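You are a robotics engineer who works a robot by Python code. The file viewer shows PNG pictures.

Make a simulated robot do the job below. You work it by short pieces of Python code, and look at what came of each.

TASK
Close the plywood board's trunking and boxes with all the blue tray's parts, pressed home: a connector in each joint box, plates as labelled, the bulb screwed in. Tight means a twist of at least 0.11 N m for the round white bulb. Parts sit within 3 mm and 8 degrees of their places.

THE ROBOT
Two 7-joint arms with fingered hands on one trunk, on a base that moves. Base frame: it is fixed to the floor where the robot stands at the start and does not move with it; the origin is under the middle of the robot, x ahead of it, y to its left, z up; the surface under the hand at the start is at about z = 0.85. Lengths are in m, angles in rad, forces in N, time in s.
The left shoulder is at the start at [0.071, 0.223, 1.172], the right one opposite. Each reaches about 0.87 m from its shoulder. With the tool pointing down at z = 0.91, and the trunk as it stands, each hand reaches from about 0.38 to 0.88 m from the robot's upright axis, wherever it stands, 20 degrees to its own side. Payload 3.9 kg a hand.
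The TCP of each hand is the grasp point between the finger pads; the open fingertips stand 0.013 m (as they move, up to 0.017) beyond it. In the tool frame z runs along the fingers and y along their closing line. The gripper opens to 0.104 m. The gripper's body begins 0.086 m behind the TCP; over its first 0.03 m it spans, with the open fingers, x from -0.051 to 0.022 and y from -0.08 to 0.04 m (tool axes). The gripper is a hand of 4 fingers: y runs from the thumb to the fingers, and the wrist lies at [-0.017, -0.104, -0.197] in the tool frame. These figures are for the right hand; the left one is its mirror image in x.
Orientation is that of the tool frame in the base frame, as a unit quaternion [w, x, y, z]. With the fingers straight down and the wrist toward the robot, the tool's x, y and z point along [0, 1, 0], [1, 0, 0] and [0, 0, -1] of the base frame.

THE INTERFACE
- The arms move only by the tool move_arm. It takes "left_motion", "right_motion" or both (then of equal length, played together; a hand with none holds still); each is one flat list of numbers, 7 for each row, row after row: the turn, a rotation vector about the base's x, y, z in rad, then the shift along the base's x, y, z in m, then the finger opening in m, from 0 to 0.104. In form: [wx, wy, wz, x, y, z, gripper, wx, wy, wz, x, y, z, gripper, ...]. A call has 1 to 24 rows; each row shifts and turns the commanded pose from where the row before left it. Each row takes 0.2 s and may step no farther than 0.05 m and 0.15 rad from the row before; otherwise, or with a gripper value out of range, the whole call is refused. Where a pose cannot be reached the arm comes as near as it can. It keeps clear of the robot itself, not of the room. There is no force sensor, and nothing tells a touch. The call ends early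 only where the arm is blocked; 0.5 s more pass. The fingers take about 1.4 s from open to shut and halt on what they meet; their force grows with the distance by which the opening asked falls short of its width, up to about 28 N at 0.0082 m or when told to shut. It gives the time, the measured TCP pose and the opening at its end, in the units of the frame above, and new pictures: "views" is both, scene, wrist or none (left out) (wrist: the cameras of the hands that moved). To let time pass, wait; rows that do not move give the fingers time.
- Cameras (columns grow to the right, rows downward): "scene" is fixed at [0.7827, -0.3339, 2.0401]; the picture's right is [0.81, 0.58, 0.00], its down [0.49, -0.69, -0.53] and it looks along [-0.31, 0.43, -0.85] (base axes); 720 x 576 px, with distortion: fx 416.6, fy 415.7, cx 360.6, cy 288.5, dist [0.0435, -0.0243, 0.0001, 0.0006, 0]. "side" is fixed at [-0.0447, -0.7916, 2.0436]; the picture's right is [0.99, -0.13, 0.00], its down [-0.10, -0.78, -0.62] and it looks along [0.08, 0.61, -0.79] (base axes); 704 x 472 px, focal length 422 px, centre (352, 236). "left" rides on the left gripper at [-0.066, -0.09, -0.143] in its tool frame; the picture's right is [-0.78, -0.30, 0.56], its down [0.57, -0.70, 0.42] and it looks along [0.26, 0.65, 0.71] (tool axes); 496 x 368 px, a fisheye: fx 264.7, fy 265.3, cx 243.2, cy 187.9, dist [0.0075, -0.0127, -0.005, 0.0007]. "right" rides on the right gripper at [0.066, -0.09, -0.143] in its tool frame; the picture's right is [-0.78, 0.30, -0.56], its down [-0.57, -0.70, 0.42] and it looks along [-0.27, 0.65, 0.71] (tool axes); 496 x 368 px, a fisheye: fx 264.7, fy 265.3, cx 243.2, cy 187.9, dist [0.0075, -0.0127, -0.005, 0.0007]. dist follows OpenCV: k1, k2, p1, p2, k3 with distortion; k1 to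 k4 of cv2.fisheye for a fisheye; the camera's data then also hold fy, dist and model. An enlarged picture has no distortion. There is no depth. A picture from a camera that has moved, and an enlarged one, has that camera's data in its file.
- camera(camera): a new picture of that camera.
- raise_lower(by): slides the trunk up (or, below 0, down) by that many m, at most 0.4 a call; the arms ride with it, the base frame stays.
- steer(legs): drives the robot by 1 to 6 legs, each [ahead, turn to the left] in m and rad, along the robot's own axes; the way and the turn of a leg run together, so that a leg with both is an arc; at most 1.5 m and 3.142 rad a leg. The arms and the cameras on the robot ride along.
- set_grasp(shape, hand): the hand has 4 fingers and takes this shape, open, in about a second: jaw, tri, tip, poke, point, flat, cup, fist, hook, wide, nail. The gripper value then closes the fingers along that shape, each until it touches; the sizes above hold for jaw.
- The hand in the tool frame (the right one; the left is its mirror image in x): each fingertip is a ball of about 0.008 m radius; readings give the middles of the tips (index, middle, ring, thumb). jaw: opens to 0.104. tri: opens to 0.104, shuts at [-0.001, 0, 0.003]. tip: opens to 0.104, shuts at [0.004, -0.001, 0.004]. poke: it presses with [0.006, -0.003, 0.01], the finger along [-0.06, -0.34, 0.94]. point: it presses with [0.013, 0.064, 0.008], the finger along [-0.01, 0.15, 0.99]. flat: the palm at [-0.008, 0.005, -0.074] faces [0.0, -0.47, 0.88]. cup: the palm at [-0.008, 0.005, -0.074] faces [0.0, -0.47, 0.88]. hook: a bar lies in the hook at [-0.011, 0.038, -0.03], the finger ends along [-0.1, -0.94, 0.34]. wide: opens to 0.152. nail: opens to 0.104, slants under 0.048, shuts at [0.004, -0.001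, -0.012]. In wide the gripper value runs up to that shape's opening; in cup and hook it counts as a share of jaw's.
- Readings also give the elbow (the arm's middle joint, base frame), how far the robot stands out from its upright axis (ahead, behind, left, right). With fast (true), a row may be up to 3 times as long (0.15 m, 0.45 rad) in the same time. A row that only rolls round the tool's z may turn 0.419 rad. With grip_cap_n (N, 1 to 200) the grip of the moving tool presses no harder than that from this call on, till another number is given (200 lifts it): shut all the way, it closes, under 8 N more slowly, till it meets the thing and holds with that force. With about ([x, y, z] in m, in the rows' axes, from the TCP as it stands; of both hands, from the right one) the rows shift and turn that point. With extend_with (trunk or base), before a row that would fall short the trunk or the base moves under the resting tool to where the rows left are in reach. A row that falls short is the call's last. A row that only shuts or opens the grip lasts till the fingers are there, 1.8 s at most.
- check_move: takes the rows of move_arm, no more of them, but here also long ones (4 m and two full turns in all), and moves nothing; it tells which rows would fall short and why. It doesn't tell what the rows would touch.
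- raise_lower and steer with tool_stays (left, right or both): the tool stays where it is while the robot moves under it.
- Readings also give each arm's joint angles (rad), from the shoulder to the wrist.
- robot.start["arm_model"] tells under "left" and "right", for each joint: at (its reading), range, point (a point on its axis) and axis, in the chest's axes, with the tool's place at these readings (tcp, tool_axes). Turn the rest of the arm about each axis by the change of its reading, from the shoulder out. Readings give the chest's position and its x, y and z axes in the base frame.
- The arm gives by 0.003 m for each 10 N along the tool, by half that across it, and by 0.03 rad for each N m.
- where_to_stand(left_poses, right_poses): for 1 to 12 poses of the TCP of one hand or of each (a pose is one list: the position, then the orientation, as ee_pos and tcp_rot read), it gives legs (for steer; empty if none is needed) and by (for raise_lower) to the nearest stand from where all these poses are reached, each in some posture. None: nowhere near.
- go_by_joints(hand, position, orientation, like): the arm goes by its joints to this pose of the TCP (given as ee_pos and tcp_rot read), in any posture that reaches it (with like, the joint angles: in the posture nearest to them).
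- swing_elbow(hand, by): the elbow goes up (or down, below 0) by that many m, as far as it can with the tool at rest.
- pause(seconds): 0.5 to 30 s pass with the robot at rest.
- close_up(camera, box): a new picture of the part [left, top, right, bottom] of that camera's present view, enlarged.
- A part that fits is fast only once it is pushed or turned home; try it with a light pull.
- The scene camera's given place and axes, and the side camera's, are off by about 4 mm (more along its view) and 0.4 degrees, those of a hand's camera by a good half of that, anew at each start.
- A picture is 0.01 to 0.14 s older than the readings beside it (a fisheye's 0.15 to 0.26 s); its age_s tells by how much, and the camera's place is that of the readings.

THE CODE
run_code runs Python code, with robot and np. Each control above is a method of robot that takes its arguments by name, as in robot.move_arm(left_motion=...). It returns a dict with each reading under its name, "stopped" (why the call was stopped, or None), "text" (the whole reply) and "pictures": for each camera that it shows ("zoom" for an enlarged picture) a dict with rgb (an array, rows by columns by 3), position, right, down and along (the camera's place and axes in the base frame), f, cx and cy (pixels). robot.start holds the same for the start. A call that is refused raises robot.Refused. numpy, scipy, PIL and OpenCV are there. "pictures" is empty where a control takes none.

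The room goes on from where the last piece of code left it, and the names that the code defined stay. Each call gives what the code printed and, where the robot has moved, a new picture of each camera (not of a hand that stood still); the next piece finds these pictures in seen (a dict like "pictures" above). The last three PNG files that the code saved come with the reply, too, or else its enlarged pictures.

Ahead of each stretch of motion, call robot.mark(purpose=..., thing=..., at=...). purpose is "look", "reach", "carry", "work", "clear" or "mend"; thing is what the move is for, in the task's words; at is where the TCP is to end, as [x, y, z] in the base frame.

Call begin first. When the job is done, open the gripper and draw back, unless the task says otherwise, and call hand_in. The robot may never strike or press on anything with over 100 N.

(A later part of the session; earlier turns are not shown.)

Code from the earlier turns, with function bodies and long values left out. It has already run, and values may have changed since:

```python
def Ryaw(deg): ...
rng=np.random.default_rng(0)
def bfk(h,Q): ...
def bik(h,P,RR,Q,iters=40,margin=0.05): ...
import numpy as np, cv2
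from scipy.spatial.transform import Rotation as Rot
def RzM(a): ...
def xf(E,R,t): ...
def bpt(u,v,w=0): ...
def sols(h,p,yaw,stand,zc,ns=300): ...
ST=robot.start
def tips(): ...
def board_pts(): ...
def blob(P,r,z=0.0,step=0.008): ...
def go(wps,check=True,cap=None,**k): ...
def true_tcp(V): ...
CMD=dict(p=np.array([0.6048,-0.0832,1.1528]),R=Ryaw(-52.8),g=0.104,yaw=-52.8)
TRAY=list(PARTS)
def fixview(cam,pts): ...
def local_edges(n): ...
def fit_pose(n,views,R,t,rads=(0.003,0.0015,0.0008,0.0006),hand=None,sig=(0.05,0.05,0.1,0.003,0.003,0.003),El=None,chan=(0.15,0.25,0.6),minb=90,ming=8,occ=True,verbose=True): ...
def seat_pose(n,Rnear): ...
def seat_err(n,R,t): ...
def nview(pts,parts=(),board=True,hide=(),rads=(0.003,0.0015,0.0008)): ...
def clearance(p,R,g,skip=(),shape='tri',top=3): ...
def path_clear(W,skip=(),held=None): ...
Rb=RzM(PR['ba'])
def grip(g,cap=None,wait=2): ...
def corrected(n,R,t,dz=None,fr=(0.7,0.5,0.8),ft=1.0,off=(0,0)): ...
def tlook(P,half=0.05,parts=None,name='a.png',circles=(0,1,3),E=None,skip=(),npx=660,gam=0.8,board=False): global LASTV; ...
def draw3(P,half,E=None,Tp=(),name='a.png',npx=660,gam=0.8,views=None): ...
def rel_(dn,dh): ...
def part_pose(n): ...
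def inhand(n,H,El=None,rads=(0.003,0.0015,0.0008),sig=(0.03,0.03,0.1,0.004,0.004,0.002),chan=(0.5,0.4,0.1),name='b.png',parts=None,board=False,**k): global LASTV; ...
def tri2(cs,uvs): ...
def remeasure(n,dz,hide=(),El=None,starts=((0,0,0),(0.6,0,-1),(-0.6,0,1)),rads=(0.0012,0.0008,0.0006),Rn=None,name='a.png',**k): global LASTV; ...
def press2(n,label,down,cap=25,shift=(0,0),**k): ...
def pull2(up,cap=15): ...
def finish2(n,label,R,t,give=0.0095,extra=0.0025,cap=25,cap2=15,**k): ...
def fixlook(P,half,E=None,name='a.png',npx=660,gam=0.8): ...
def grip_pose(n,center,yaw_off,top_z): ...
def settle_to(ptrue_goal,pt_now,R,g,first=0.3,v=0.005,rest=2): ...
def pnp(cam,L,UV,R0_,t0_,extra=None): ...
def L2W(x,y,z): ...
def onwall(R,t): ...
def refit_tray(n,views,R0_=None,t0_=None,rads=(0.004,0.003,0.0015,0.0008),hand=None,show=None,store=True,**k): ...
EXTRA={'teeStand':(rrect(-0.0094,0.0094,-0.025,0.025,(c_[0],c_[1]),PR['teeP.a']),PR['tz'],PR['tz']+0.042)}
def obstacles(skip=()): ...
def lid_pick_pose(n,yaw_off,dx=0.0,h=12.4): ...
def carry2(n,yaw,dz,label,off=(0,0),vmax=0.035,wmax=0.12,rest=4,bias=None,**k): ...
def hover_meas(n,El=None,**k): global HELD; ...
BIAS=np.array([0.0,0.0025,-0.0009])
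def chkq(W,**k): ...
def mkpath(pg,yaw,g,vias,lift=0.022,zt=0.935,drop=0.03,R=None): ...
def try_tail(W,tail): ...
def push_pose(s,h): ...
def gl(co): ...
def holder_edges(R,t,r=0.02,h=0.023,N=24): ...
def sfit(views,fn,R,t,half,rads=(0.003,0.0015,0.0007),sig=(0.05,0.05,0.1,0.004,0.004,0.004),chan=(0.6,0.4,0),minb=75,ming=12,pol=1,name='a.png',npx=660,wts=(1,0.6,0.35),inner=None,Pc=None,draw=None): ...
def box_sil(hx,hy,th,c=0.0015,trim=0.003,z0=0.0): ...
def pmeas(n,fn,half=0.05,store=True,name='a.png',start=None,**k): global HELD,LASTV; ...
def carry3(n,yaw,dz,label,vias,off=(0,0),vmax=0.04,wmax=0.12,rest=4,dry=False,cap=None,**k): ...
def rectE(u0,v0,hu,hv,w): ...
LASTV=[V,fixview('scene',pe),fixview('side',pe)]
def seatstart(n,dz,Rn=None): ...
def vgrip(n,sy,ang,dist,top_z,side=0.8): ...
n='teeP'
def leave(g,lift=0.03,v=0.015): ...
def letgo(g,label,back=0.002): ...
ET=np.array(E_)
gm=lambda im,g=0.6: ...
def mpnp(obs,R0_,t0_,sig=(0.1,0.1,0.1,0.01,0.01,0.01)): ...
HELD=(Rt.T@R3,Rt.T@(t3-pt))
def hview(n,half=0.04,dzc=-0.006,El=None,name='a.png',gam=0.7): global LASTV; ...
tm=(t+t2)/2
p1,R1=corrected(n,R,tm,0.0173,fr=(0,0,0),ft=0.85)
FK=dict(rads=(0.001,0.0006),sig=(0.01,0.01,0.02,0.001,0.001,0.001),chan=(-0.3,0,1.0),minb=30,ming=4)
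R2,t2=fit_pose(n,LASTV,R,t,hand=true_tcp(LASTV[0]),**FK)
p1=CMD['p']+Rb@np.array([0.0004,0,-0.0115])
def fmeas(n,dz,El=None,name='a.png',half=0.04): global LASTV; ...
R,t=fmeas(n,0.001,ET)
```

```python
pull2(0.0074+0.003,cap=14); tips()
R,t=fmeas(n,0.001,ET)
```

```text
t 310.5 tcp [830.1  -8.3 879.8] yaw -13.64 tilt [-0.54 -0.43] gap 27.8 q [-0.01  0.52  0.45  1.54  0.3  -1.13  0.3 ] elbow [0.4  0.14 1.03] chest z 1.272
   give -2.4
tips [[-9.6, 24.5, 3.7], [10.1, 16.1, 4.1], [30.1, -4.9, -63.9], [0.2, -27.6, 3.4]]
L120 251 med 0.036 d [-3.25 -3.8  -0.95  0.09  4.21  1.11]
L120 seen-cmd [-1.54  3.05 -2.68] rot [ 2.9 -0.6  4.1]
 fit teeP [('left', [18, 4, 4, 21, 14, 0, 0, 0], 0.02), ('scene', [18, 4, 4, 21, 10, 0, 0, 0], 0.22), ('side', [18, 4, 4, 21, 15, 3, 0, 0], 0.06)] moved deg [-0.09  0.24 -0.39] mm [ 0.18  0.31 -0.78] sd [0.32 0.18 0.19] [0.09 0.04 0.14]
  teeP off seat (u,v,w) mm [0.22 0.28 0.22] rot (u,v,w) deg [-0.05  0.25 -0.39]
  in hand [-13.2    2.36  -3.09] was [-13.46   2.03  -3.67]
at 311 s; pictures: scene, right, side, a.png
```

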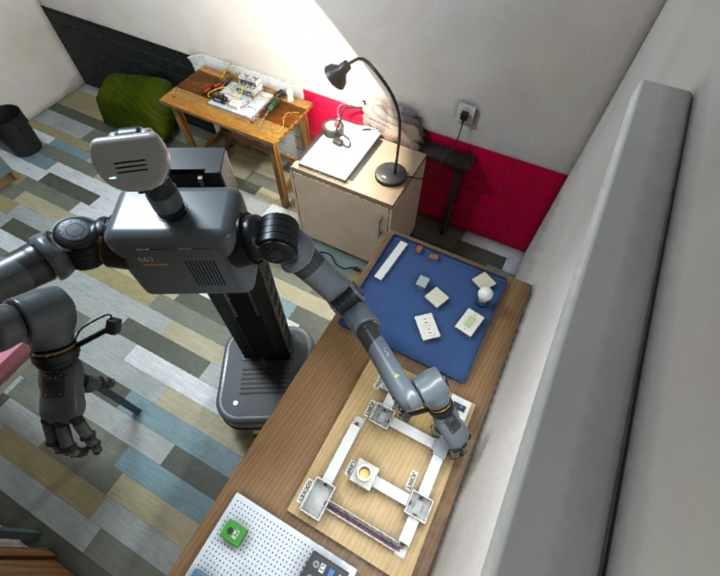

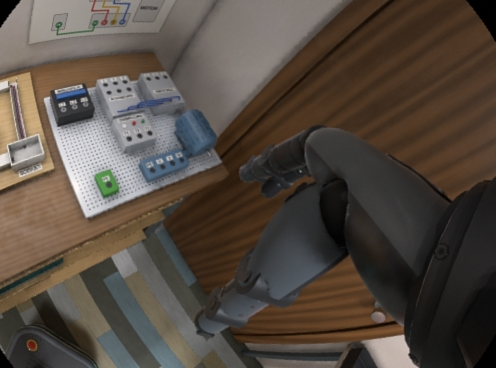

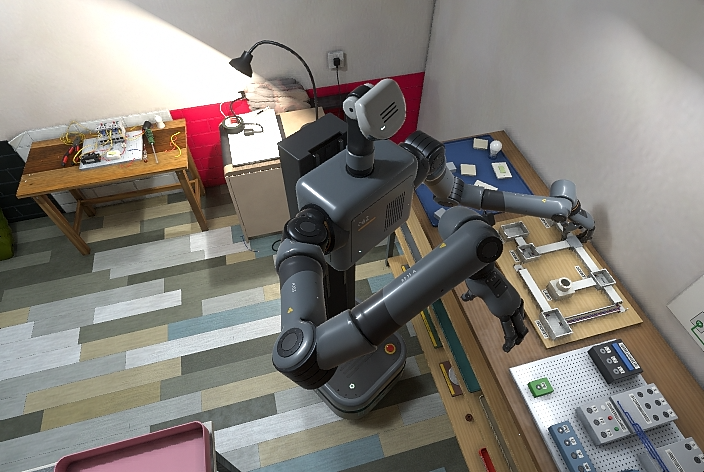

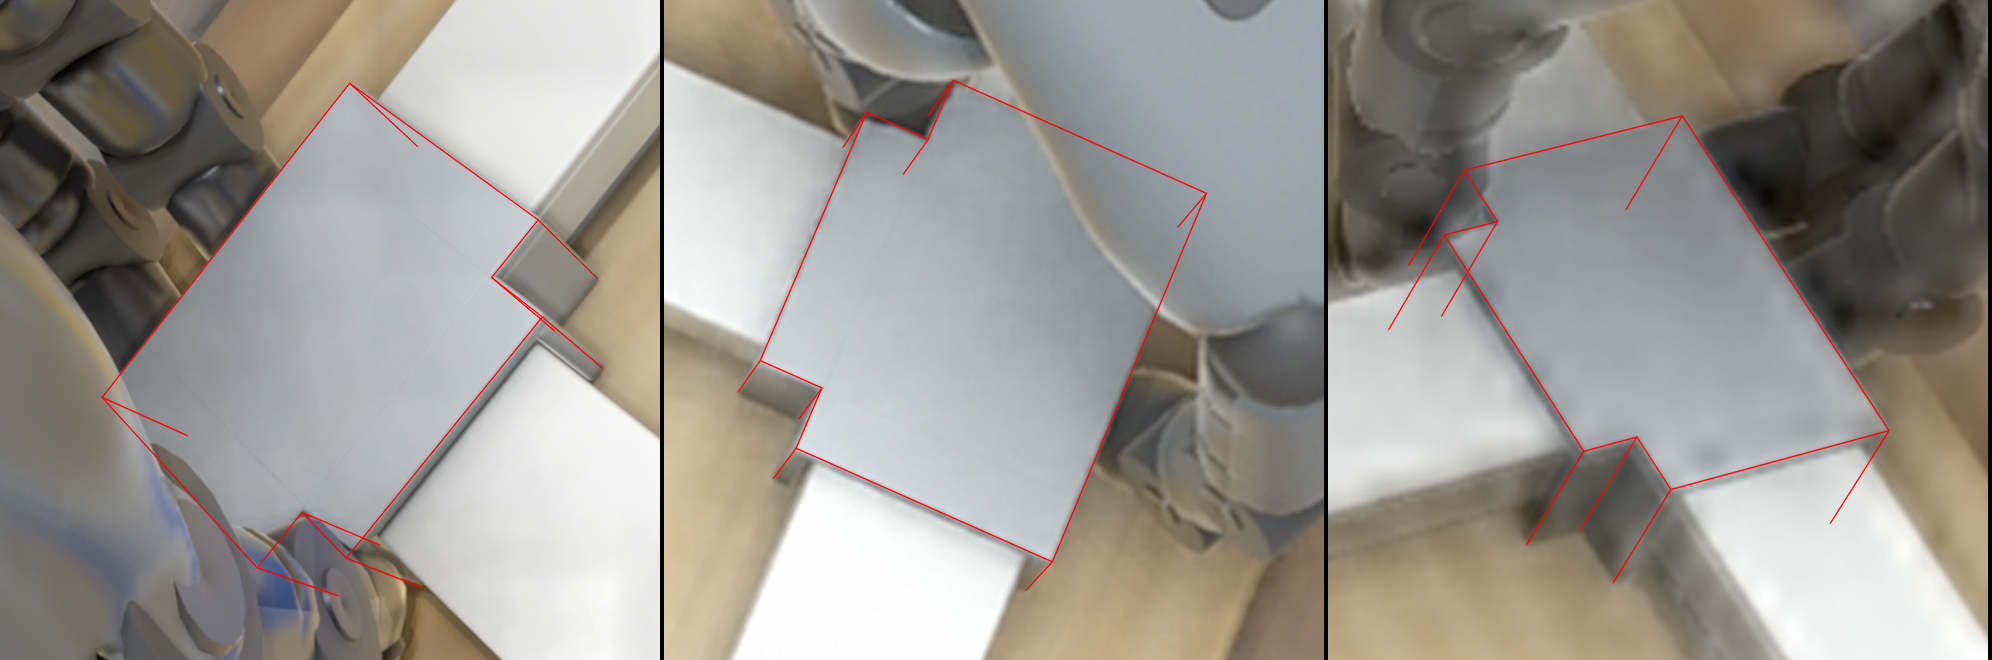

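```python
am=robot.start['arm_model']['left']
print(type(am), am.keys() if hasattr(am,'keys') else None)
print([np.round(j['range'],2).tolist() for j in am['joints']] if 'joints' in am else am)
print([k for k in ST.keys() if k not in('text','pictures')])
import dis
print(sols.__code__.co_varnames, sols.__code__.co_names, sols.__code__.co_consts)
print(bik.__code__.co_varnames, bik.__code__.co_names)
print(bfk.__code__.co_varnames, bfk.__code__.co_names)
```

```text
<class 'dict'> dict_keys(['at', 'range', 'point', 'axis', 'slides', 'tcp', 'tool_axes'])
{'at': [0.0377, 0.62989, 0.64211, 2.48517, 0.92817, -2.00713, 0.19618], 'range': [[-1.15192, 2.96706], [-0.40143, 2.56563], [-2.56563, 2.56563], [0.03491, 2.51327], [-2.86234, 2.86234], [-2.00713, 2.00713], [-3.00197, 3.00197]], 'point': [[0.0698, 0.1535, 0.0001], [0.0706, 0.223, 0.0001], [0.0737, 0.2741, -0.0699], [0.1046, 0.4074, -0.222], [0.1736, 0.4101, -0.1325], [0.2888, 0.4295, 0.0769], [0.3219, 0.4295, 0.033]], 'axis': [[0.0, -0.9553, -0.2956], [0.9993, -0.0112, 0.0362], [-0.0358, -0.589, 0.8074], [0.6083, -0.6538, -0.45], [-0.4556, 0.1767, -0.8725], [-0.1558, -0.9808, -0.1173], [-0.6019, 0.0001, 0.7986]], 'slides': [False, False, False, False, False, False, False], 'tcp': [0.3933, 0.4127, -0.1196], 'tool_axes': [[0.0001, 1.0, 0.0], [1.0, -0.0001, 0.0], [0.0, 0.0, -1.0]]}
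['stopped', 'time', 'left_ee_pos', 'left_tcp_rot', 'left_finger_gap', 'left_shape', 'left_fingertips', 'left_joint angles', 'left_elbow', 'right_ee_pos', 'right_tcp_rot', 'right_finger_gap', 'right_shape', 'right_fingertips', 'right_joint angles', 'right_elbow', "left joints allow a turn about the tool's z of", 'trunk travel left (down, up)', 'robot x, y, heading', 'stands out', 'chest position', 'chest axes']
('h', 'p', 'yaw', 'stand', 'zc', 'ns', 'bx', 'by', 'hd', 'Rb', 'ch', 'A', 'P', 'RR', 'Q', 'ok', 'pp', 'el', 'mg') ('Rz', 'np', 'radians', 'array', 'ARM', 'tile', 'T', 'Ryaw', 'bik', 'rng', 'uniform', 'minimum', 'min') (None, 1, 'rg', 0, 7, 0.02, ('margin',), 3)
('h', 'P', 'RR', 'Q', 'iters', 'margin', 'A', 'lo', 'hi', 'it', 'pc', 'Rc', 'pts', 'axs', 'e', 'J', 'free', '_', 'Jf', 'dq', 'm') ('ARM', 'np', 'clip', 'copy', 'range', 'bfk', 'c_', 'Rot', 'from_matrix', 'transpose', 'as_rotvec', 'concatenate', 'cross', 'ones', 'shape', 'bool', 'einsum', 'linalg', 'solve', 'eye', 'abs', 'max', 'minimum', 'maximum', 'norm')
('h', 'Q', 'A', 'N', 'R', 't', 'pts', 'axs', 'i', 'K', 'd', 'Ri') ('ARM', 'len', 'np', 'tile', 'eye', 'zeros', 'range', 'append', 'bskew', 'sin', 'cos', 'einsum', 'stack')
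at 311 s; pictures: none, as the robot has not moved
```

```python
RG=np.array(am['range'])
def manifold(p,R,ns=400,margin=0.02):
    C=np.array(ST['chest position']); Ax=np.array(ST['chest axes']).reshape(3,3).T
    P=np.tile(Ax.T@(p-C),(ns,1)); RR=np.tile(Ax.T@R,(ns,1,1))
    out=bik('left',P,RR,rng.uniform(RG[:,0],RG[:,1],(ns,7)),iters=60,margin=margin)
    Q,ok=out[0],out[1]; Q=Q[ok]
    if not len(Q): return Q,np.zeros((0,3)),np.zeros(0)
    pts=bfk('left',Q)[2]; el=pts[:,3]@Ax.T+C
    mg=np.minimum(Q-RG[:,0],RG[:,1]-Q).min(1)
    return Q,el,mg
def showm(tag,p,yaw,R=None):
    Q,el,mg=manifold(np.array(p),Ryaw(yaw) if R is None else R)
    print(tag,yaw,len(Q))
    if not len(Q): return
    for key in sorted({(int(q[5]>0),int(np.floor(q[2]/0.8)),int(q[4]>0)) for q in Q}):
        I=[i for i,q in enumerate(Q) if (int(q[5]>0),int(np.floor(q[2]/0.8)),int(q[4]>0))==key]; i=I[int(np.argmax(mg[I]))]
        print('    ',np.round(Q[i],2),'el',np.round(el[i],2),'mg %.2f'%mg[i])
print(np.round(ST['left_joint angles'],2))
pA,RA,yA=lid_pick_pose('A',-90,dx=-12)
showm('A pick',pA,3.1); showm('A seat',seat_pose('A',np.eye(3))[1],-82.3)
pc=part_pose('capP')[1]; ps=seat_pose('capP',RzM(-1.4))[1]
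for y in (6.5,96.5,186.5): showm('cap pick',pc,y)
for y in (-82.3,-172.3,97.7): showm('cap seat',ps,y)
```

```text
g 0.80
     [ 0.5   0.71  0.01  0.83 -1.96  1.08  2.14] el [0.5  0.04 1.1 ] mg 0.79
     [ 0.62  0.28  0.86  0.95 -2.78  1.36  1.88] el [ 0.44 -0.05  1.07] mg 0.09
     [1.28 0.07 2.12 1.18 2.46 1.3  1.26] el [ 0.42 -0.18  1.18] mg 0.40
     [1.44 0.18 2.41 1.21 2.23 1.18 1.13] el [ 0.44 -0.18  1.23] mg 0.15
cap pick 6.5 213
     [ 0.27  1.97 -2.42  1.65 -1.3  -0.94 -2.32] el [0.47 0.24 1.36] mg 0.14
     [-0.26  1.96 -1.92  1.68 -1.26 -0.96 -2.32] el [0.47 0.24 1.36] mg 0.60
     [-0.63  1.96 -1.55  1.68 -1.23 -0.96 -2.32] el [0.47 0.24 1.36] mg 0.53
     [ 2.59  1.92  1.52  1.53 -1.24 -0.96 -2.3 ] el [0.47 0.24 1.36] mg 0.38
     [-0.74 -0.1   1.28  2.02  0.87 -1.11 -0.33] el [0.12 0.2  1.05] mg 0.30
     [ 2.2   1.92  1.91  1.54 -1.26 -0.96 -2.3 ] el [0.47 0.24 1.36] mg 0.65
     [-0.02  0.04  1.95  1.95  0.5  -1.56 -0.81] el [0.28 0.1  0.98] mg 0.44
     [ 1.65  1.91  2.44  1.56 -1.27 -0.98 -2.3 ] el [0.47 0.23 1.35] mg 0.13
     [ 0.44  2.03 -2.44  2.    2.09  0.9   0.36] el [0.46 0.24 1.37] mg 0.13
     [-0.14  2.   -1.88  2.02  2.15  0.95  0.39] el [0.47 0.24 1.37] mg 0.49
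     [-0.49  1.99 -1.53  2.03  2.18  0.97  0.41] el [0.47 0.23 1.36] mg 0.49
     [-0.74 -0.07  1.46  1.69 -2.04  1.1   2.43] el [0.13 0.21 1.05] mg 0.33
     [2.79 1.89 1.47 1.88 2.18 0.96 0.41] el [0.47 0.23 1.36] mg 0.17
     [-0.2  -0.03  2.05  1.73 -2.41  1.45  2.14] el [0.23 0.13 0.99] mg 0.37
     [2.31 1.89 1.93 1.88 2.16 0.98 0.42] el [0.48 0.23 1.36] mg 0.63
     [ 0.14  0.17  2.4   1.77 -2.72  1.63  1.85] el [0.33 0.09 0.99] mg 0.14
     [1.66 1.86 2.54 1.91 2.15 1.02 0.44] el [0.49 0.22 1.35] mg 0.02
cap pick 96.5 278
     [-0.16  2.16 -1.68  2.12  0.73 -0.43 -2.91] el [0.47 0.21 1.41] mg 0.09
     [-0.8   2.2  -1.14  2.08  0.6  -0.29 -2.62] el [0.49 0.18 1.4 ] mg 0.35
     [-0.86  0.18  0.77  1.99  0.09 -1.64  1.78] el [0.16 0.26 1.08] mg 0.29
     [-0.5  -0.01  1.08  1.94 -0.21 -1.63  1.42] el [0.19 0.17 1.01] mg 0.37
     [-0.77  0.12  0.84  1.98  0.02 -1.65  1.69] el [0.16 0.24 1.06] mg 0.36
     [ 0.52  0.15  2.04  1.82 -0.9  -1.18  0.63] el [ 0.39 -0.02  1.02] mg 0.53
     [ 2.13  1.64  2.14  1.95  0.39 -0.26 -2.43] el [0.5  0.17 1.39] mg 0.43
     [ 0.95  0.57  2.41  1.77 -1.22 -0.75  0.31] el [ 0.51 -0.03  1.14] mg 0.16
     [ 0.96  2.28 -2.42  1.76 -1.87  0.67 -0.66] el [0.41 0.27 1.4 ] mg 0.14
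     [ 0.03  2.13 -1.7   1.79 -1.66  0.45 -0.57] el [0.46 0.22 1.4 ] mg 0.44
     [-0.12  2.13 -1.57  1.79 -1.63  0.42 -0.56] el [0.47 0.22 1.4 ] mg 0.44
     [-1.13  2.25 -0.78  1.77 -1.25  0.18 -0.68] el [0.5  0.16 1.38] mg 0.02
     [-1.03  0.35  0.96  1.89 -2.76  1.58 -1.48] el [0.17 0.31 1.14] mg 0.11
     [ 2.54  1.74  1.98  1.67 -1.61  0.35 -0.52] el [0.49 0.2  1.4 ] mg 0.42
     [ 0.31  0.    2.1   2.09  2.58  1.35 -2.68] el [0.32 0.01 0.99] mg 0.29
     [ 1.97  1.63  2.41  1.69 -1.48  0.2  -0.53] el [0.51 0.16 1.38] mg 0.16
cap pick 186.5 267
     [ 0.87  1.9  -2.45  1.38  2.78 -1.11  2.84] el [0.49 0.22 1.34] mg 0.09
     [ 0.63  1.91 -2.2   1.4   2.77 -1.11  2.86] el [0.49 0.23 1.34] mg 0.09
     [-0.17  1.92 -1.4   1.41  2.79 -1.11  2.87] el [0.48 0.23 1.34] mg 0.07
     [-1.12  1.91 -0.43  1.38  2.8  -1.12  2.89] el [0.48 0.24 1.34] mg 0.04
     [-1.06  0.89  0.66  1.52  1.49 -1.83 -2.92] el [0.3  0.35 1.21] mg 0.08
     [ 0.56  0.75  2.29  1.13 -1.47 -1.77  2.11] el [0.5  0.08 1.1 ] mg 0.23
     [ 2.61  1.97  2.13  1.27  2.73 -1.13  2.88] el [0.48 0.23 1.34] mg 0.13
     [ 0.65  0.84  2.43  1.12 -1.66 -1.66  2.11] el [0.52 0.08 1.13] mg 0.14
     [ 2.22  1.98  2.55  1.29  2.68 -1.13  2.89] el [0.48 0.23 1.34] mg 0.02
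     [ 0.53  1.9  -2.43  1.3  -0.12  1.11 -0.66] el [0.48 0.23 1.34] mg 0.13
     [-0.24  1.91 -1.66  1.32 -0.11  1.12 -0.64] el [0.48 0.24 1.34] mg 0.65
     [-0.4   1.91 -1.5   1.32 -0.11  1.12 -0.64] el [0.48 0.24 1.34] mg 0.65
     [-1.12  1.89 -0.74  1.28 -0.12  1.13 -0.61] el [0.47 0.25 1.34] mg 0.03
     [-1.    0.89  0.72  1.12 -1.81  1.85 -0.16] el [0.3  0.35 1.2 ] mg 0.15
     [ 2.8   1.98  1.59  1.15 -0.11  1.14 -0.64] el [0.47 0.24 1.34] mg 0.17
     [ 2.38  1.99  2.05  1.15 -0.18  1.14 -0.62] el [0.47 0.24 1.34] mg 0.51
     [ 0.6   0.73  2.31  1.53  1.58  1.76 -1.41] el [0.5  0.07 1.1 ] mg 0.25
     [ 2.03  2.01  2.46  1.16 -0.26  1.15 -0.59] el [0.46 0.25 1.34] mg 0.11
     [ 0.75  0.89  2.43  1.52  1.36  1.58 -1.39] el [0.53 0.07 1.15] mg 0.13
cap seat -82.3 273
     [ 0.02  1.9  -0.91  2.14  1.06 -0.01  0.3 ] el [0.49 0.22 1.34] mg 0.37
     [-1.09  2.54 -0.    1.72 -1.97 -0.5  -2.39] el [0.51 0.06 1.4 ] mg 0.03
     [-0.65  1.55 -0.    2.12  1.38 -0.39 -0.19] el [0.46 0.27 1.27] mg 0.39
     [-1.07  2.36  0.13  1.75 -2.3  -0.34 -2.19] el [0.51 0.1  1.4 ] mg 0.08
     [-0.18  0.16  0.49  2.1   0.75 -1.58 -0.82] el [0.29 0.12 0.99] mg 0.42
     [ 0.77 -0.34  1.44  1.98 -0.11 -1.9  -1.65] el [ 0.3  -0.15  1.06] mg 0.06
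     [ 0.15 -0.17  0.8   2.06  0.41 -1.82 -1.14] el [ 0.27 -0.01  0.99] mg 0.19
     [ 1.43 -0.06  2.18  1.85 -0.7  -1.67 -2.2 ] el [ 0.39 -0.21  1.21] mg 0.34
     [ 1.62  0.16  2.41  1.81 -0.93 -1.48 -2.37] el [ 0.43 -0.2   1.28] mg 0.15
     [ 2.92  1.99  2.49  2.06  1.36 -0.08 -0.08] el [0.49 0.22 1.34] mg 0.04
     [-0.14  1.88 -0.8   2.07  0.53  0.06  0.8 ] el [0.49 0.22 1.34] mg 0.45
     [-0.49  1.74 -0.38  1.86 -0.43  0.22  1.67] el [0.48 0.24 1.3 ] mg 0.65
     [-0.37  1.83 -0.56  1.96  0.03  0.13  1.26] el [0.49 0.23 1.32] mg 0.55
     [-0.4   0.67  0.4   1.76 -1.89  1.16  2.24] el [0.35 0.24 1.06] mg 0.75
     [-0.99  2.16  0.09  2.09  1.72  0.15 -0.13] el [0.5  0.16 1.38] mg 0.16
     [-0.1   0.09  0.81  1.84 -2.38  1.63  1.93] el [0.29 0.1  0.98] mg 0.38
     [ 1.28 -0.2   2.3   2.08  2.65  1.78  0.75] el [ 0.35 -0.21  1.16] mg 0.21
     [ 2.77  2.05  2.54  1.86 -0.13  0.16  1.3 ] el [0.48 0.22 1.32] mg 0.02
     [ 1.45 -0.07  2.46  2.09  2.51  1.68  0.61] el [ 0.38 -0.22  1.21] mg 0.11
cap seat -172.3 215
     [ 1.65  1.33 -2.42  1.54  2.77 -1.09 -2.39] el [0.55 0.05 1.35] mg 0.10
     [ 1.09  1.53 -1.64  1.63  2.36 -1.22 -2.13] el [0.55 0.12 1.3 ] mg 0.50
     [ 0.65  1.51 -1.07  1.65  2.19 -1.33 -2.02] el [0.54 0.15 1.26] mg 0.67
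     [ 0.35  1.42 -0.68  1.65  2.04 -1.45 -1.95] el [0.53 0.17 1.23] mg 0.56
     [ 0.08  0.86  0.02  1.65  1.49 -1.95 -1.85] el [0.46 0.15 1.09] mg 0.06
     [ 1.49  1.41 -2.48  1.4  -0.35  1.13  0.48] el [0.55 0.08 1.33] mg 0.09
     [ 0.98  1.51 -1.74  1.36 -0.69  1.26  0.68] el [0.55 0.13 1.28] mg 0.75
     [ 0.77  1.5  -1.45  1.34 -0.8   1.32  0.73] el [0.54 0.14 1.26] mg 0.69
     [ 0.33  1.35 -0.74  1.29 -1.12  1.51  0.86] el [0.52 0.16 1.2 ] mg 0.50
     [ 0.12  0.86  0.06  1.26 -1.81  1.95  0.9 ] el [0.47 0.14 1.09] mg 0.06
     [ 1.5   0.08  2.29  1.67  1.47  1.73 -0.46] el [ 0.42 -0.2   1.24] mg 0.28
     [ 1.59  0.18  2.41  1.66  1.35  1.61 -0.44] el [ 0.43 -0.2   1.27] mg 0.15
cap seat 97.7 241
     [ 1.74  1.16 -2.45  1.88  1.9  -1.22 -2.97] el [ 0.54 -0.    1.37] mg 0.03
     [ 1.08  1.39 -1.61  1.91  1.57 -1.61 -2.91] el [0.55 0.09 1.28] mg 0.09
     [ 0.99  1.39 -1.5   1.91  1.54 -1.65 -2.91] el [0.55 0.09 1.27] mg 0.09
     [ 0.43  1.22 -0.8   1.89  1.28 -1.96 -2.96] el [0.53 0.13 1.18] mg 0.04
     [ 0.51 -0.34  0.78  1.52 -1.15 -1.95  1.92] el [ 0.28 -0.11  1.03] mg 0.06
     [ 0.52 -0.35  0.8   1.52 -1.17 -1.94  1.91] el [ 0.27 -0.11  1.04] mg 0.05
     [ 1.58 -0.35  2.37  1.53 -2.11 -1.17  1.96] el [ 0.3  -0.24  1.23] mg 0.05
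     [ 1.64 -0.3   2.47  1.54 -2.19 -1.12  2.  ] el [ 0.31 -0.24  1.24] mg 0.10
     [ 1.62  1.2  -2.4   1.51 -1.22  1.3  -0.18] el [0.55 0.01 1.34] mg 0.16
     [ 1.28  1.34 -1.89  1.52 -1.48  1.51 -0.13] el [0.56 0.06 1.3 ] mg 0.50
     [ 1.06  1.36 -1.59  1.52 -1.59  1.62 -0.12] el [0.56 0.08 1.27] mg 0.39
     [ 0.51  1.23 -0.79  1.52 -1.95  1.92 -0.19] el [0.53 0.12 1.19] mg 0.09
     [ 0.47 -0.36  0.86  1.89  1.87  1.97 -1.6 ] el [ 0.27 -0.1   1.03] mg 0.04
     [ 1.73 -0.25  2.4   1.86  1.02  1.04 -1.49] el [ 0.31 -0.25  1.27] mg 0.15
     [ 1.74 -0.24  2.41  1.86  1.    1.03 -1.48] el [ 0.32 -0.25  1.28] mg 0.15
at 311 s; pictures: none, as the robot has not moved
```

```python
def showm(tag,p,yaw,R=None):
    Q,el,mg=manifold(np.array(p),Ryaw(yaw) if R is None else R)
    I=np.where(Q[:,5]<0)[0] if len(Q) else []
    print(tag,yaw,len(I))
    if not len(I): return
    for key in sorted({int(np.floor(q[2]/0.6)) for q in Q[I]}):
        J=[i for i in I if int(np.floor(Q[i,2]/0.6))==key]; i=J[int(np.argmax(mg[J]))]
        if -1<Q[i,2]<2.4 and Q[i,0]<1.5: print('    ',np.round(Q[i],2),'el',np.round(el[i],2),'mg %.2f'%mg[i])
print(np.round(ST['left_joint angles'],2))
showm('A pick',pA,3.1)
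for tag,pg_,y_,vias in (('A',pA+np.array([0.003,0,0]),3.1,[(720,140,0),(520,380,3)]),('A2',pA+np.array([0.003,0,0]),3.1,[(720,140,30),(560,380,60),(450,430,30)]),
     ('cap6',pc,6.5,[(720,140,0),(560,360,6)]),('cap-173',pc,-173.5,[(720,140,-50),(570,360,-140)])):
    print(tag,chkq(mkpath(pg_,y_,0.05,vias,lift=0.03,zt=0.94,drop=0.03)))
```

```text
[-0.01  0.52  0.45  1.54  0.3  -1.13  0.3 ]
A pick 3.1 129
A (True, '')
A2 (True, '')
cap6 (True, '')
cap-173 (True, '')
at 311 s; pictures: scene, side
```

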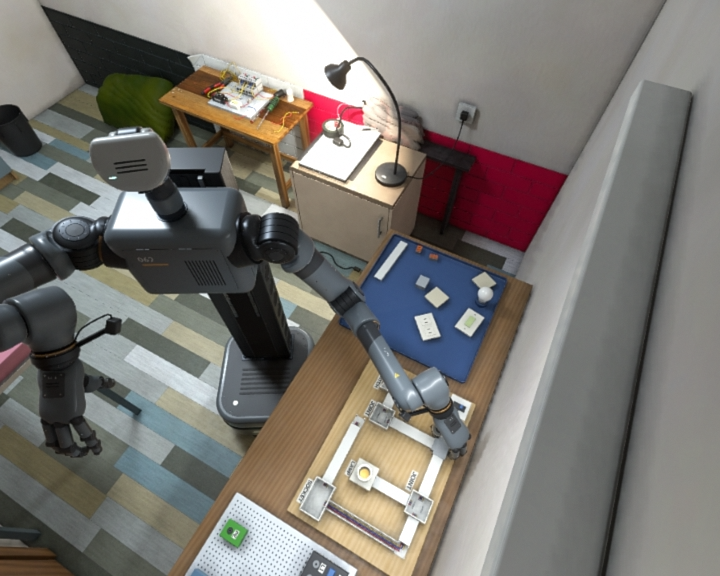

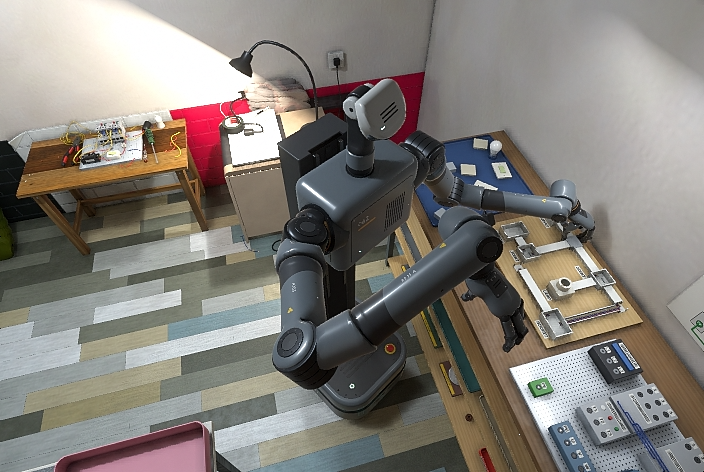

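```python
def longrows(seq,g=0.05):
    p,R=CMD['p'].copy(),CMD['R'].copy(); rows=[]
    for q,y in seq:
        Rn=Ryaw(y) if np.isscalar(y) else y; q=np.array(q,float)
        rows+=list(Rot.from_matrix(Rn@R.T).as_rotvec())+list(q-p)+[g]; p,R=q,Rn
    return [float(x) for x in rows]
def lchk(seq,full=False):
    try: r=robot.check_move(left_motion=longrows(seq))
    except robot.Refused as e: return 'refused '+str(e)
    return r['text'] if full else r['text'].split('\n')[0][:220]
up=lambda p,h:np.array(p)+np.array([0,0,h])
z=0.94
Q,el,mg=manifold(pA,Ryaw(3.1)); I=np.where((Q[:,5]<0)&(el[:,2]<1.25))[0]
for i in I[np.argsort(-mg[I])][:4]: print(np.round(Q[i],2),np.round(el[i],2),round(mg[i],2))
sA=seat_pose('A',np.eye(3))[1]
print(lchk([(up(CMD['p'],.03),CMD['R']),((.72,.14,z),0),((.52,.38,z),3),(up(pA,.03),3.1),(pA,3.1)],True))
print('A',lchk([(up(CMD['p'],.03),CMD['R']),((.72,.14,z),0),((.52,.38,z),3),(up(pA,.03),3.1),(pA,3.1),(up(pA,.08),3.1),((.52,.36,z),-20),((.65,.1,z),-60),(up(sA,.04),-82.3),(sA,-82.3)]))
print('cap-173',lchk([(up(CMD['p'],.03),CMD['R']),((.72,.14,z),-50),((.57,.36,z),-140),(up(pc,.03),-173.5),(pc,-173.5),(up(pc,.06),-173.5),((.6,.27,z),-110),((.63,.05,z),-30),(up(ps,.04),7.7),(ps,7.7)]))
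print('cap6',lchk([(up(CMD['p'],.03),CMD['R']),((.72,.14,z),0),((.56,.36,z),6),(up(pc,.03),6.5),(pc,6.5),(up(pc,.06),6.5),((.6,.27,z),-50),((.63,.05,z),-130),(up(ps,.04),-172.3),(ps,-172.3)]))
```

```text
[-0.08 -0.11  2.24  2.03  0.75 -1.71 -1.06] [0.23 0.09 0.98] 0.29
[ 0.01 -0.    2.34  2.01  0.64 -1.79 -1.15] [0.26 0.09 0.98] 0.22
[ 0.01 -0.    2.34  2.01  0.64 -1.79 -1.15] [0.27 0.09 0.98] 0.21
[-0.25 -0.25  2.06  2.05  0.89 -1.58 -0.94] [0.17 0.1  1.  ] 0.16
every row is in reach
left fingertips at the last pose, as now bent (base frame): [[0.396, 0.413, 0.862], [0.387, 0.433, 0.862], [0.365, 0.45, 0.93], [0.344, 0.419, 0.863]]
A every row is in reach
cap-173 every row is in reach
cap6 every row is in reach
at 311 s; pictures: scene, side
```

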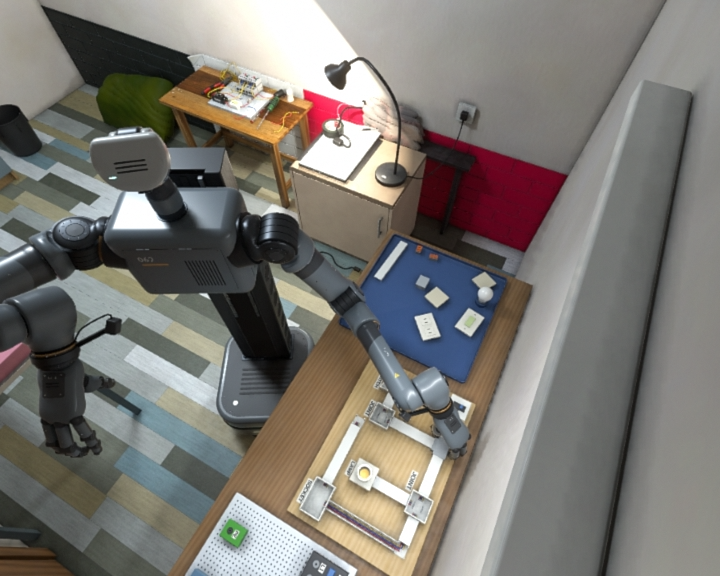

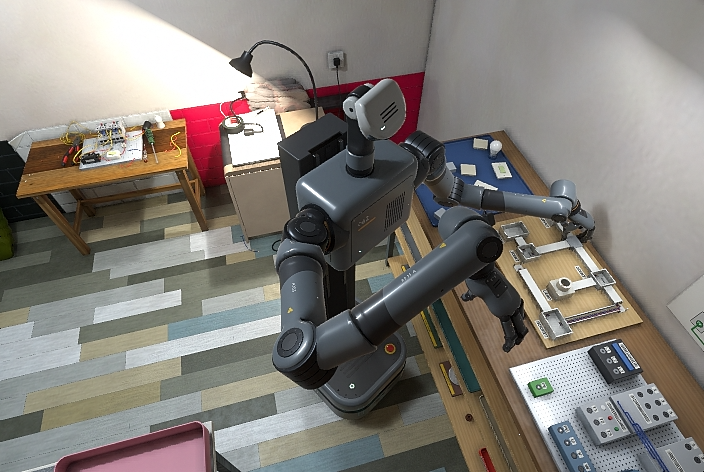

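```python
EXTRA['tee']=(np.array([bpt(u,v,0)[:2] for u,v in ((.017,.025),(-.025,.025),(-.025,-.025),(.017,-.025))]),0.8637,0.8826)
n='A'
pg,Rg,yg=lid_pick_pose('A',-90,dx=-12,h=11.8); pg=pg+Rg@np.array([0,0.0015,0])
for g_ in (0.038,0.040): print(clearance(pg,Rg,g_,skip=('A',)))
letgo(0.052,'tee')
ph=pg+np.array([0,0,0.014])-BIAS
W=mkpath(ph,yg,0.039,[(720,140,0),(520,380,3)],lift=0.03,zt=0.94,drop=0.025); W[0]=W[0][:2]+(0.052,)+W[0][3:]
path_clear(W,skip=(n,)); ok=chkq(W); print(ok)
if ok[0]:
    robot.mark(purpose='reach',thing='long trunking lid',at=[float(x) for x in pg])
    go(W,check=False,rest=4)
    Rp_,tp_=part_pose(n)
    pt,Rt,Tp=tlook(pg,0.05,E=xf(local_edges(n),Rp_,tp_))
    print(np.round((pt-pg)*1000,1), np.round((Tp-tp_)@Rp_*1000,1))
```

```text
[(1.7, 'rim'), (68.6, 'c2'), (71.2, 'capP')]
[(0.9, 'rim'), (68.6, 'c2'), (70.7, 'capP')]
rows 21 -4:tee 13 22 19 13 35 62 63 62 62 62 62 61 52 43 52 36 19 11:rim 9:rim 9:rim
(True, '')
t 318.4 tcp [373.5 417.7 879.1] yaw 3.24 tilt [-0.08 -0.08] gap 38.9 q [ 0.09  0.15  2.44  2.01  0.5  -1.91 -1.24] elbow [0.31 0.09 0.98] chest z 1.270
   read-cmd [-1.4  2.4 -1.7] dyaw 0.13
L121 273 med 0.108 d [-1.11 -3.25 -2.72 -0.68  2.05  0.21]
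L121 seen-cmd [-1.18  1.69 -0.65] rot [ 0.9 -1.7  3.9]
[-1.2 -0.8 14.3] [[-22.8 -28.   12.2]
 [ -3.3 -28.   12.1]
 [ 15.9   5.3  70.2]
 [-14.4  27.   12.9]]
at 318 s; pictures: scene, left, side, a.png
```

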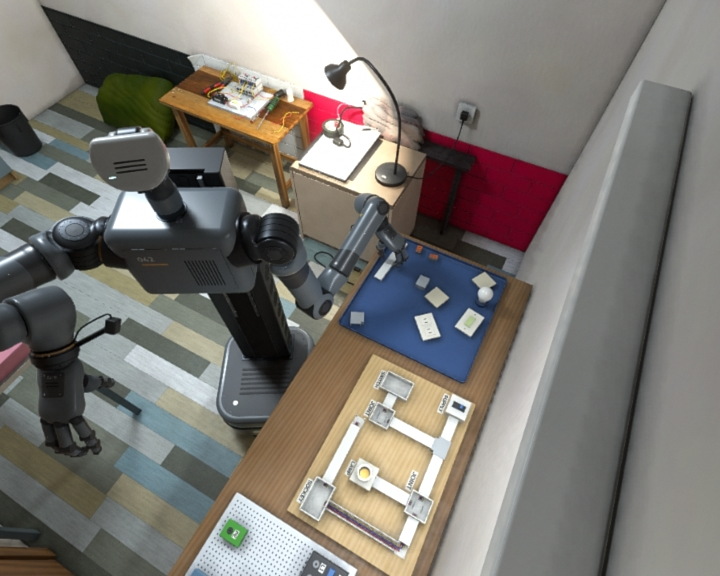

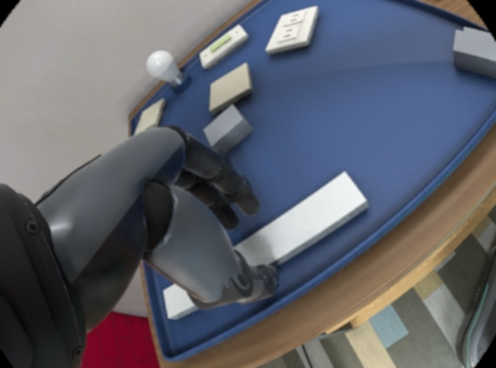

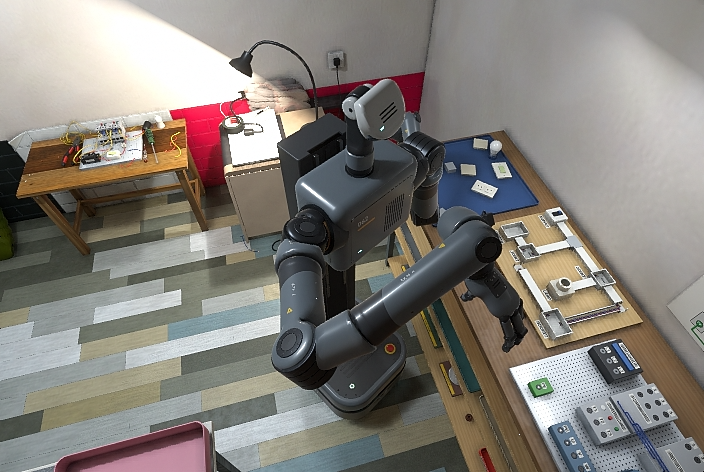

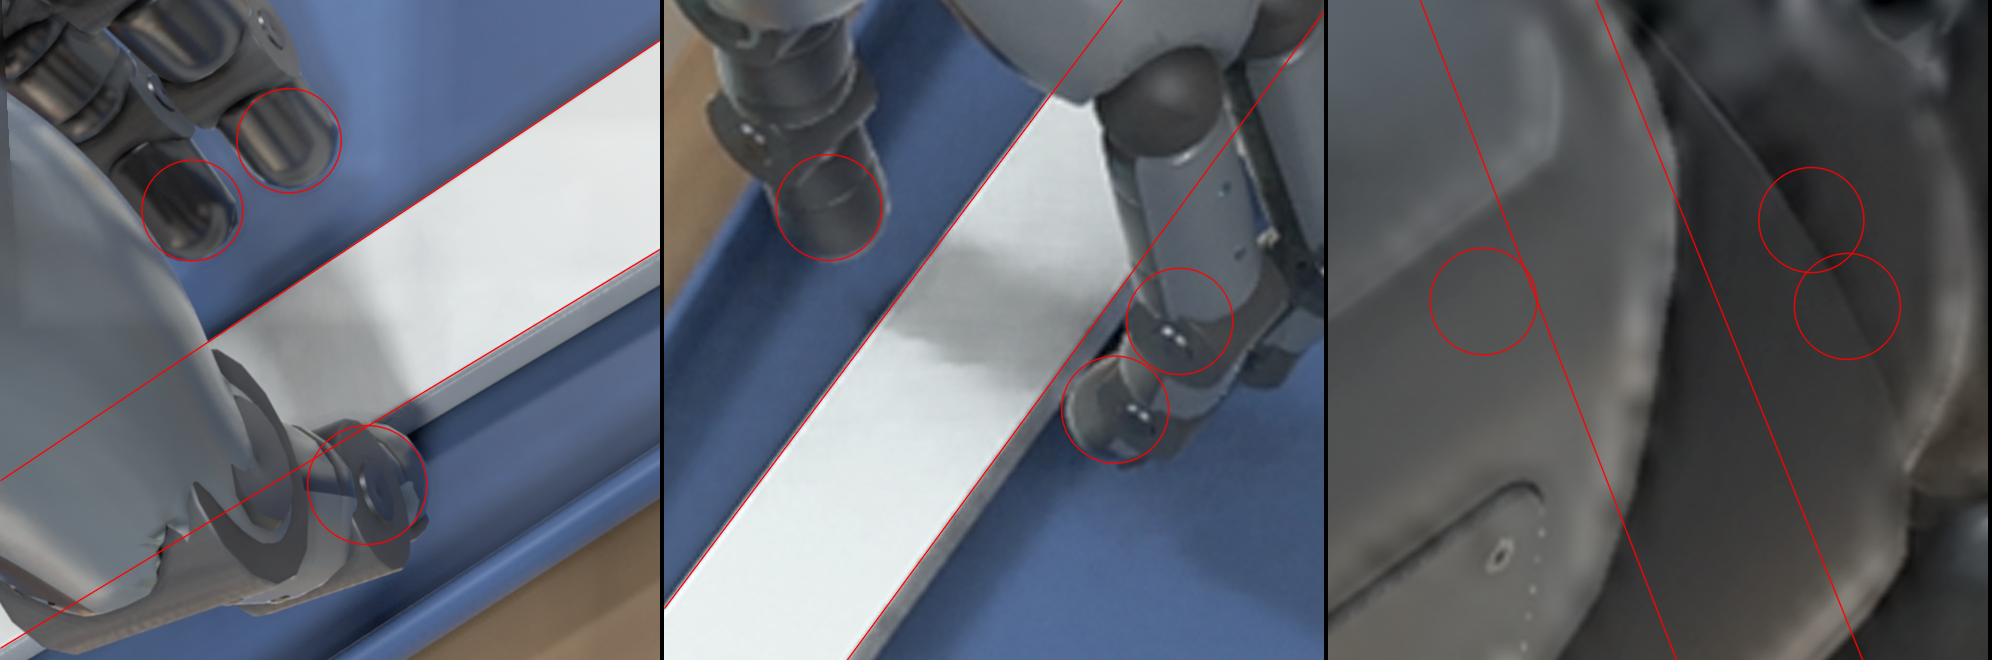

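```python
pg2=pg-Rg@np.array([0,0.0007,0.0002])
settle_to(pg2,pt,Rg,0.0355,v=0.006,rest=1)
HELD=(Rg.T@Rp_,Rg.T@(tp_-pg2))
grip(0,cap=10,wait=4)
robot.mark(purpose='carry',thing='long trunking lid',at=[float(x) for x in sA])
go([(CMD['p']+np.array([0,0,0.02]),CMD['R'],0.0,0.008,CMD['yaw'])],rest=3); tips()
HELD,R,t=inhand(n,HELD,parts=[m for m in TRAY if m!=n])
```

```text
t 319.7 tcp [374.8 419.7 866.9] yaw 3.24 tilt [ 0.08 -0.08] gap 35.9 q [ 0.09  0.14  2.44  1.98  0.5  -1.87 -1.26] elbow [0.31 0.09 0.99] chest z 1.270
   read-cmd [-0.6  3.6  0.2] dyaw 0.13
t 321.2 tcp [373.3 418.5 867.9] yaw 3.40 tilt [0.16 0.  ] gap 22.6 q [ 0.09  0.14  2.44  1.98  0.5  -1.87 -1.26] elbow [0.31 0.09 0.99] chest z 1.270
tips [[-7.4, 17.7, 3.8], [10.9, 18.4, 4.1], [29.6, -6.9, -59.1], [-0.2, -20.8, 3.2]]
t 322.7 tcp [373.3 419.  885.4] yaw 3.32 tilt [0. 0.] gap 21.2 q [ 0.09  0.16  2.44  2.01  0.49 -1.92 -1.24] elbow [0.31 0.09 0.99] chest z 1.271
   read-cmd [-2.1  2.9 -1.3] dyaw 0.21
tips [[-7.4, 17.7, 3.8], [10.9, 18.4, 4.1], [29.7, -4.7, -63.0], [-0.2, -20.8, 3.2]]
L122 238 med 0.115 d [-0.71 -3.17 -2.62 -0.47  3.46 -0.07]
L122 seen-cmd [-2.45  2.19 -1.17] rot [ 0.8 -1.9  3.6]
 fit A [('left', [9, 54, 17, 31], 0.01), ('scene', [2, 41, 17, 32], 0.04), ('side', [0, 0, 0, 0], None)] moved deg [0.25 0.63 0.21] mm [ 0.59 -0.62 -1.18] sd [0.05 0.19 0.03] [0.04 0.05 0.06]
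  in hand [12.55 -0.95  3.18] change mm [-0.65  0.55  1.18] deg [ 0.61  0.29 -0.21]
at 323 s; pictures: scene, left, side, b.png
```

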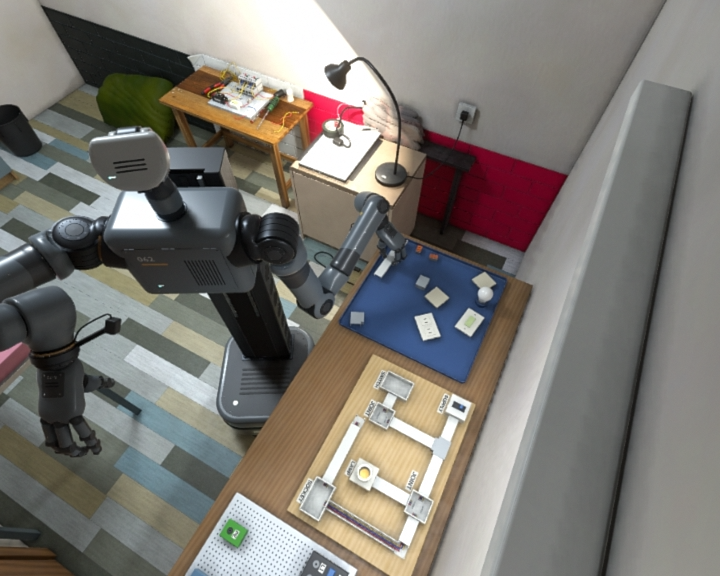

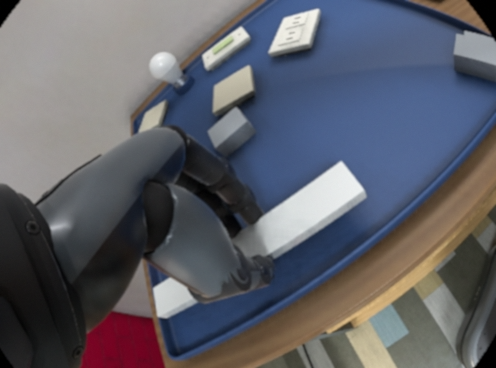

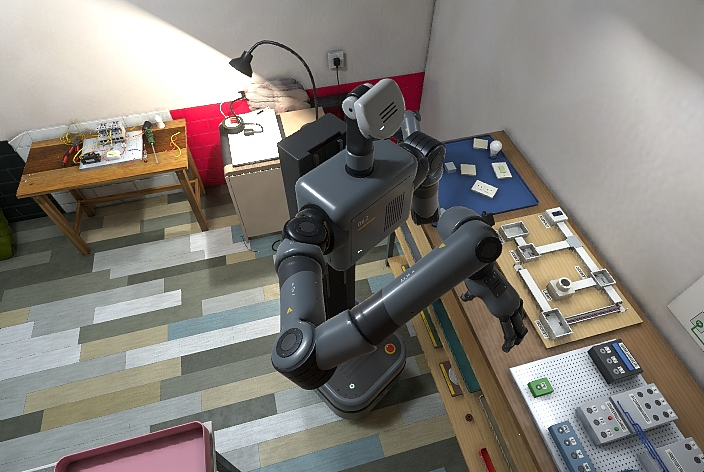

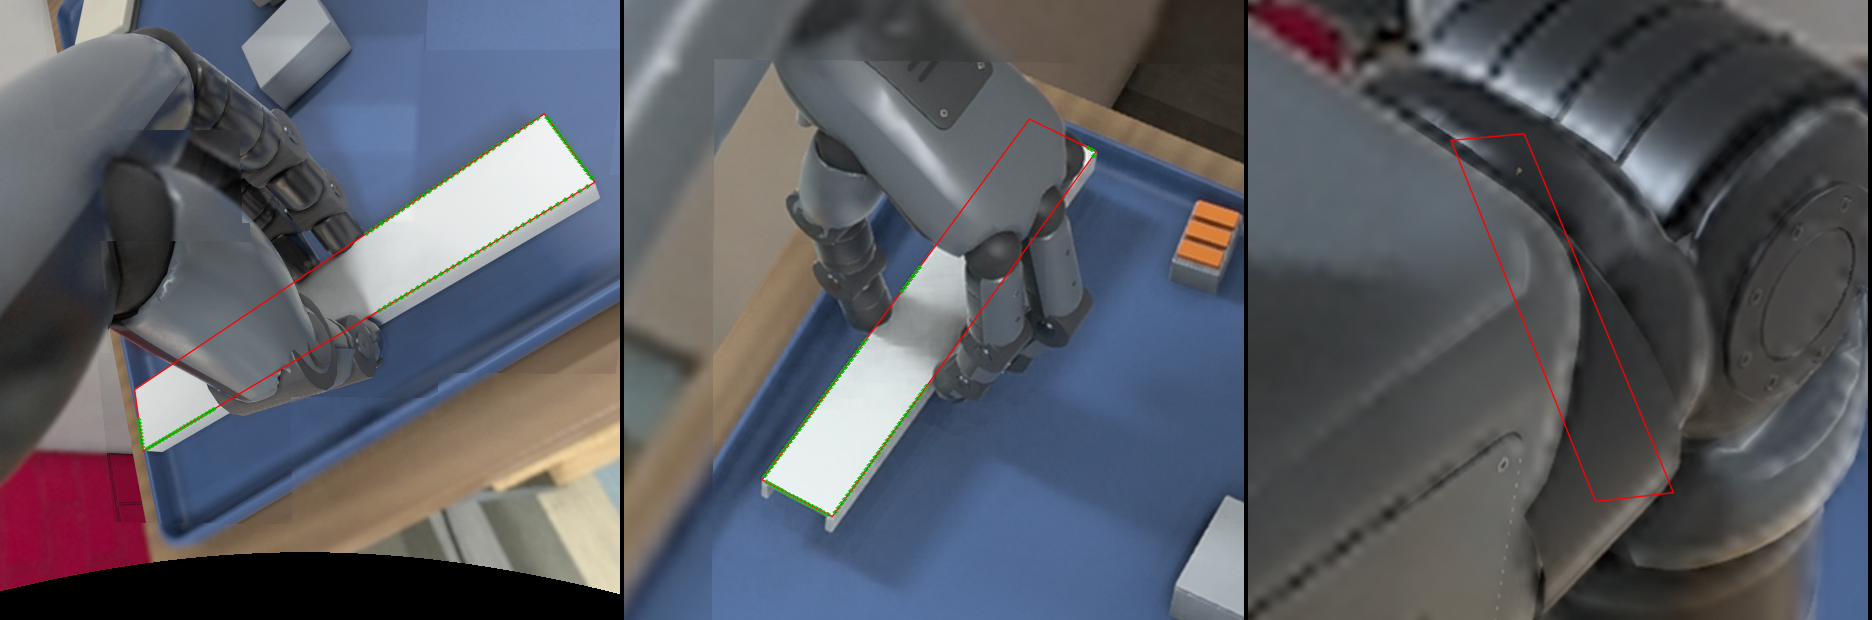

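```python
TRAY.remove('A')
if carry3(n,-82.3,0.016,'long trunking lid',[(520,360,-20),(660,80,-62)],off=(0.004,0),lift=0.035,zt=0.955,drop=0.035,vmax=0.04,wmax=0.11):
    R,t=hover_meas(n)
```

```text
rows 26 22 39 48 59 60 68 74 75 75 75 64 52 51 43 47 45 44 21 8:holder 6:holder 33 25 10:socket 4:socket 4:socket 4:socket
t 329.2 tcp [ 746.4 -291.8  899.5] yaw -82.09 tilt [-0.94  0.28] gap 20.4 q [ 0.48  0.45  0.22  1.27  0.75 -1.32 -0.69] elbow [ 0.45 -0.    1.06] chest z 1.271
   read-cmd [-1.5  2.4 -0.2] dyaw 0.43
tips [[-7.4, 17.7, 3.8], [10.9, 18.4, 4.1], [30.1, -4.4, -64.5], [-0.2, -20.8, 3.2]]
L123 162 med 0.049 d [ 0.17 -2.6  -6.62  1.44  1.46 -1.45]
L123 seen-cmd [-0.98  2.26 -0.41] rot [-3.6  2.1  5.7]
 fit A [('left', [10, 55, 17, 30], 0.02), ('scene', [17, 54, 17, 52], 0.07), ('side', [0, 33, 16, 30], 0.09)] moved deg [-0.18  0.48  0.62] mm [ 0.38 -0.01 -0.05] sd [0.19 0.06 0.02] [0.04 0.03 0.05]
  in hand [12.93 -0.89  3.23] change mm [0.38 0.06 0.05] deg [-0.12 -0.5  -0.63]
  A off seat (u,v,w) mm [ 3.36 -0.1  16.41] rot (u,v,w) deg [-0.3   0.65  0.95]
  bottom corner errors u 3.00..3.50 v -1.70..1.39 w 15.3..17.5
at 329 s; pictures: scene, left, side, a.png
```

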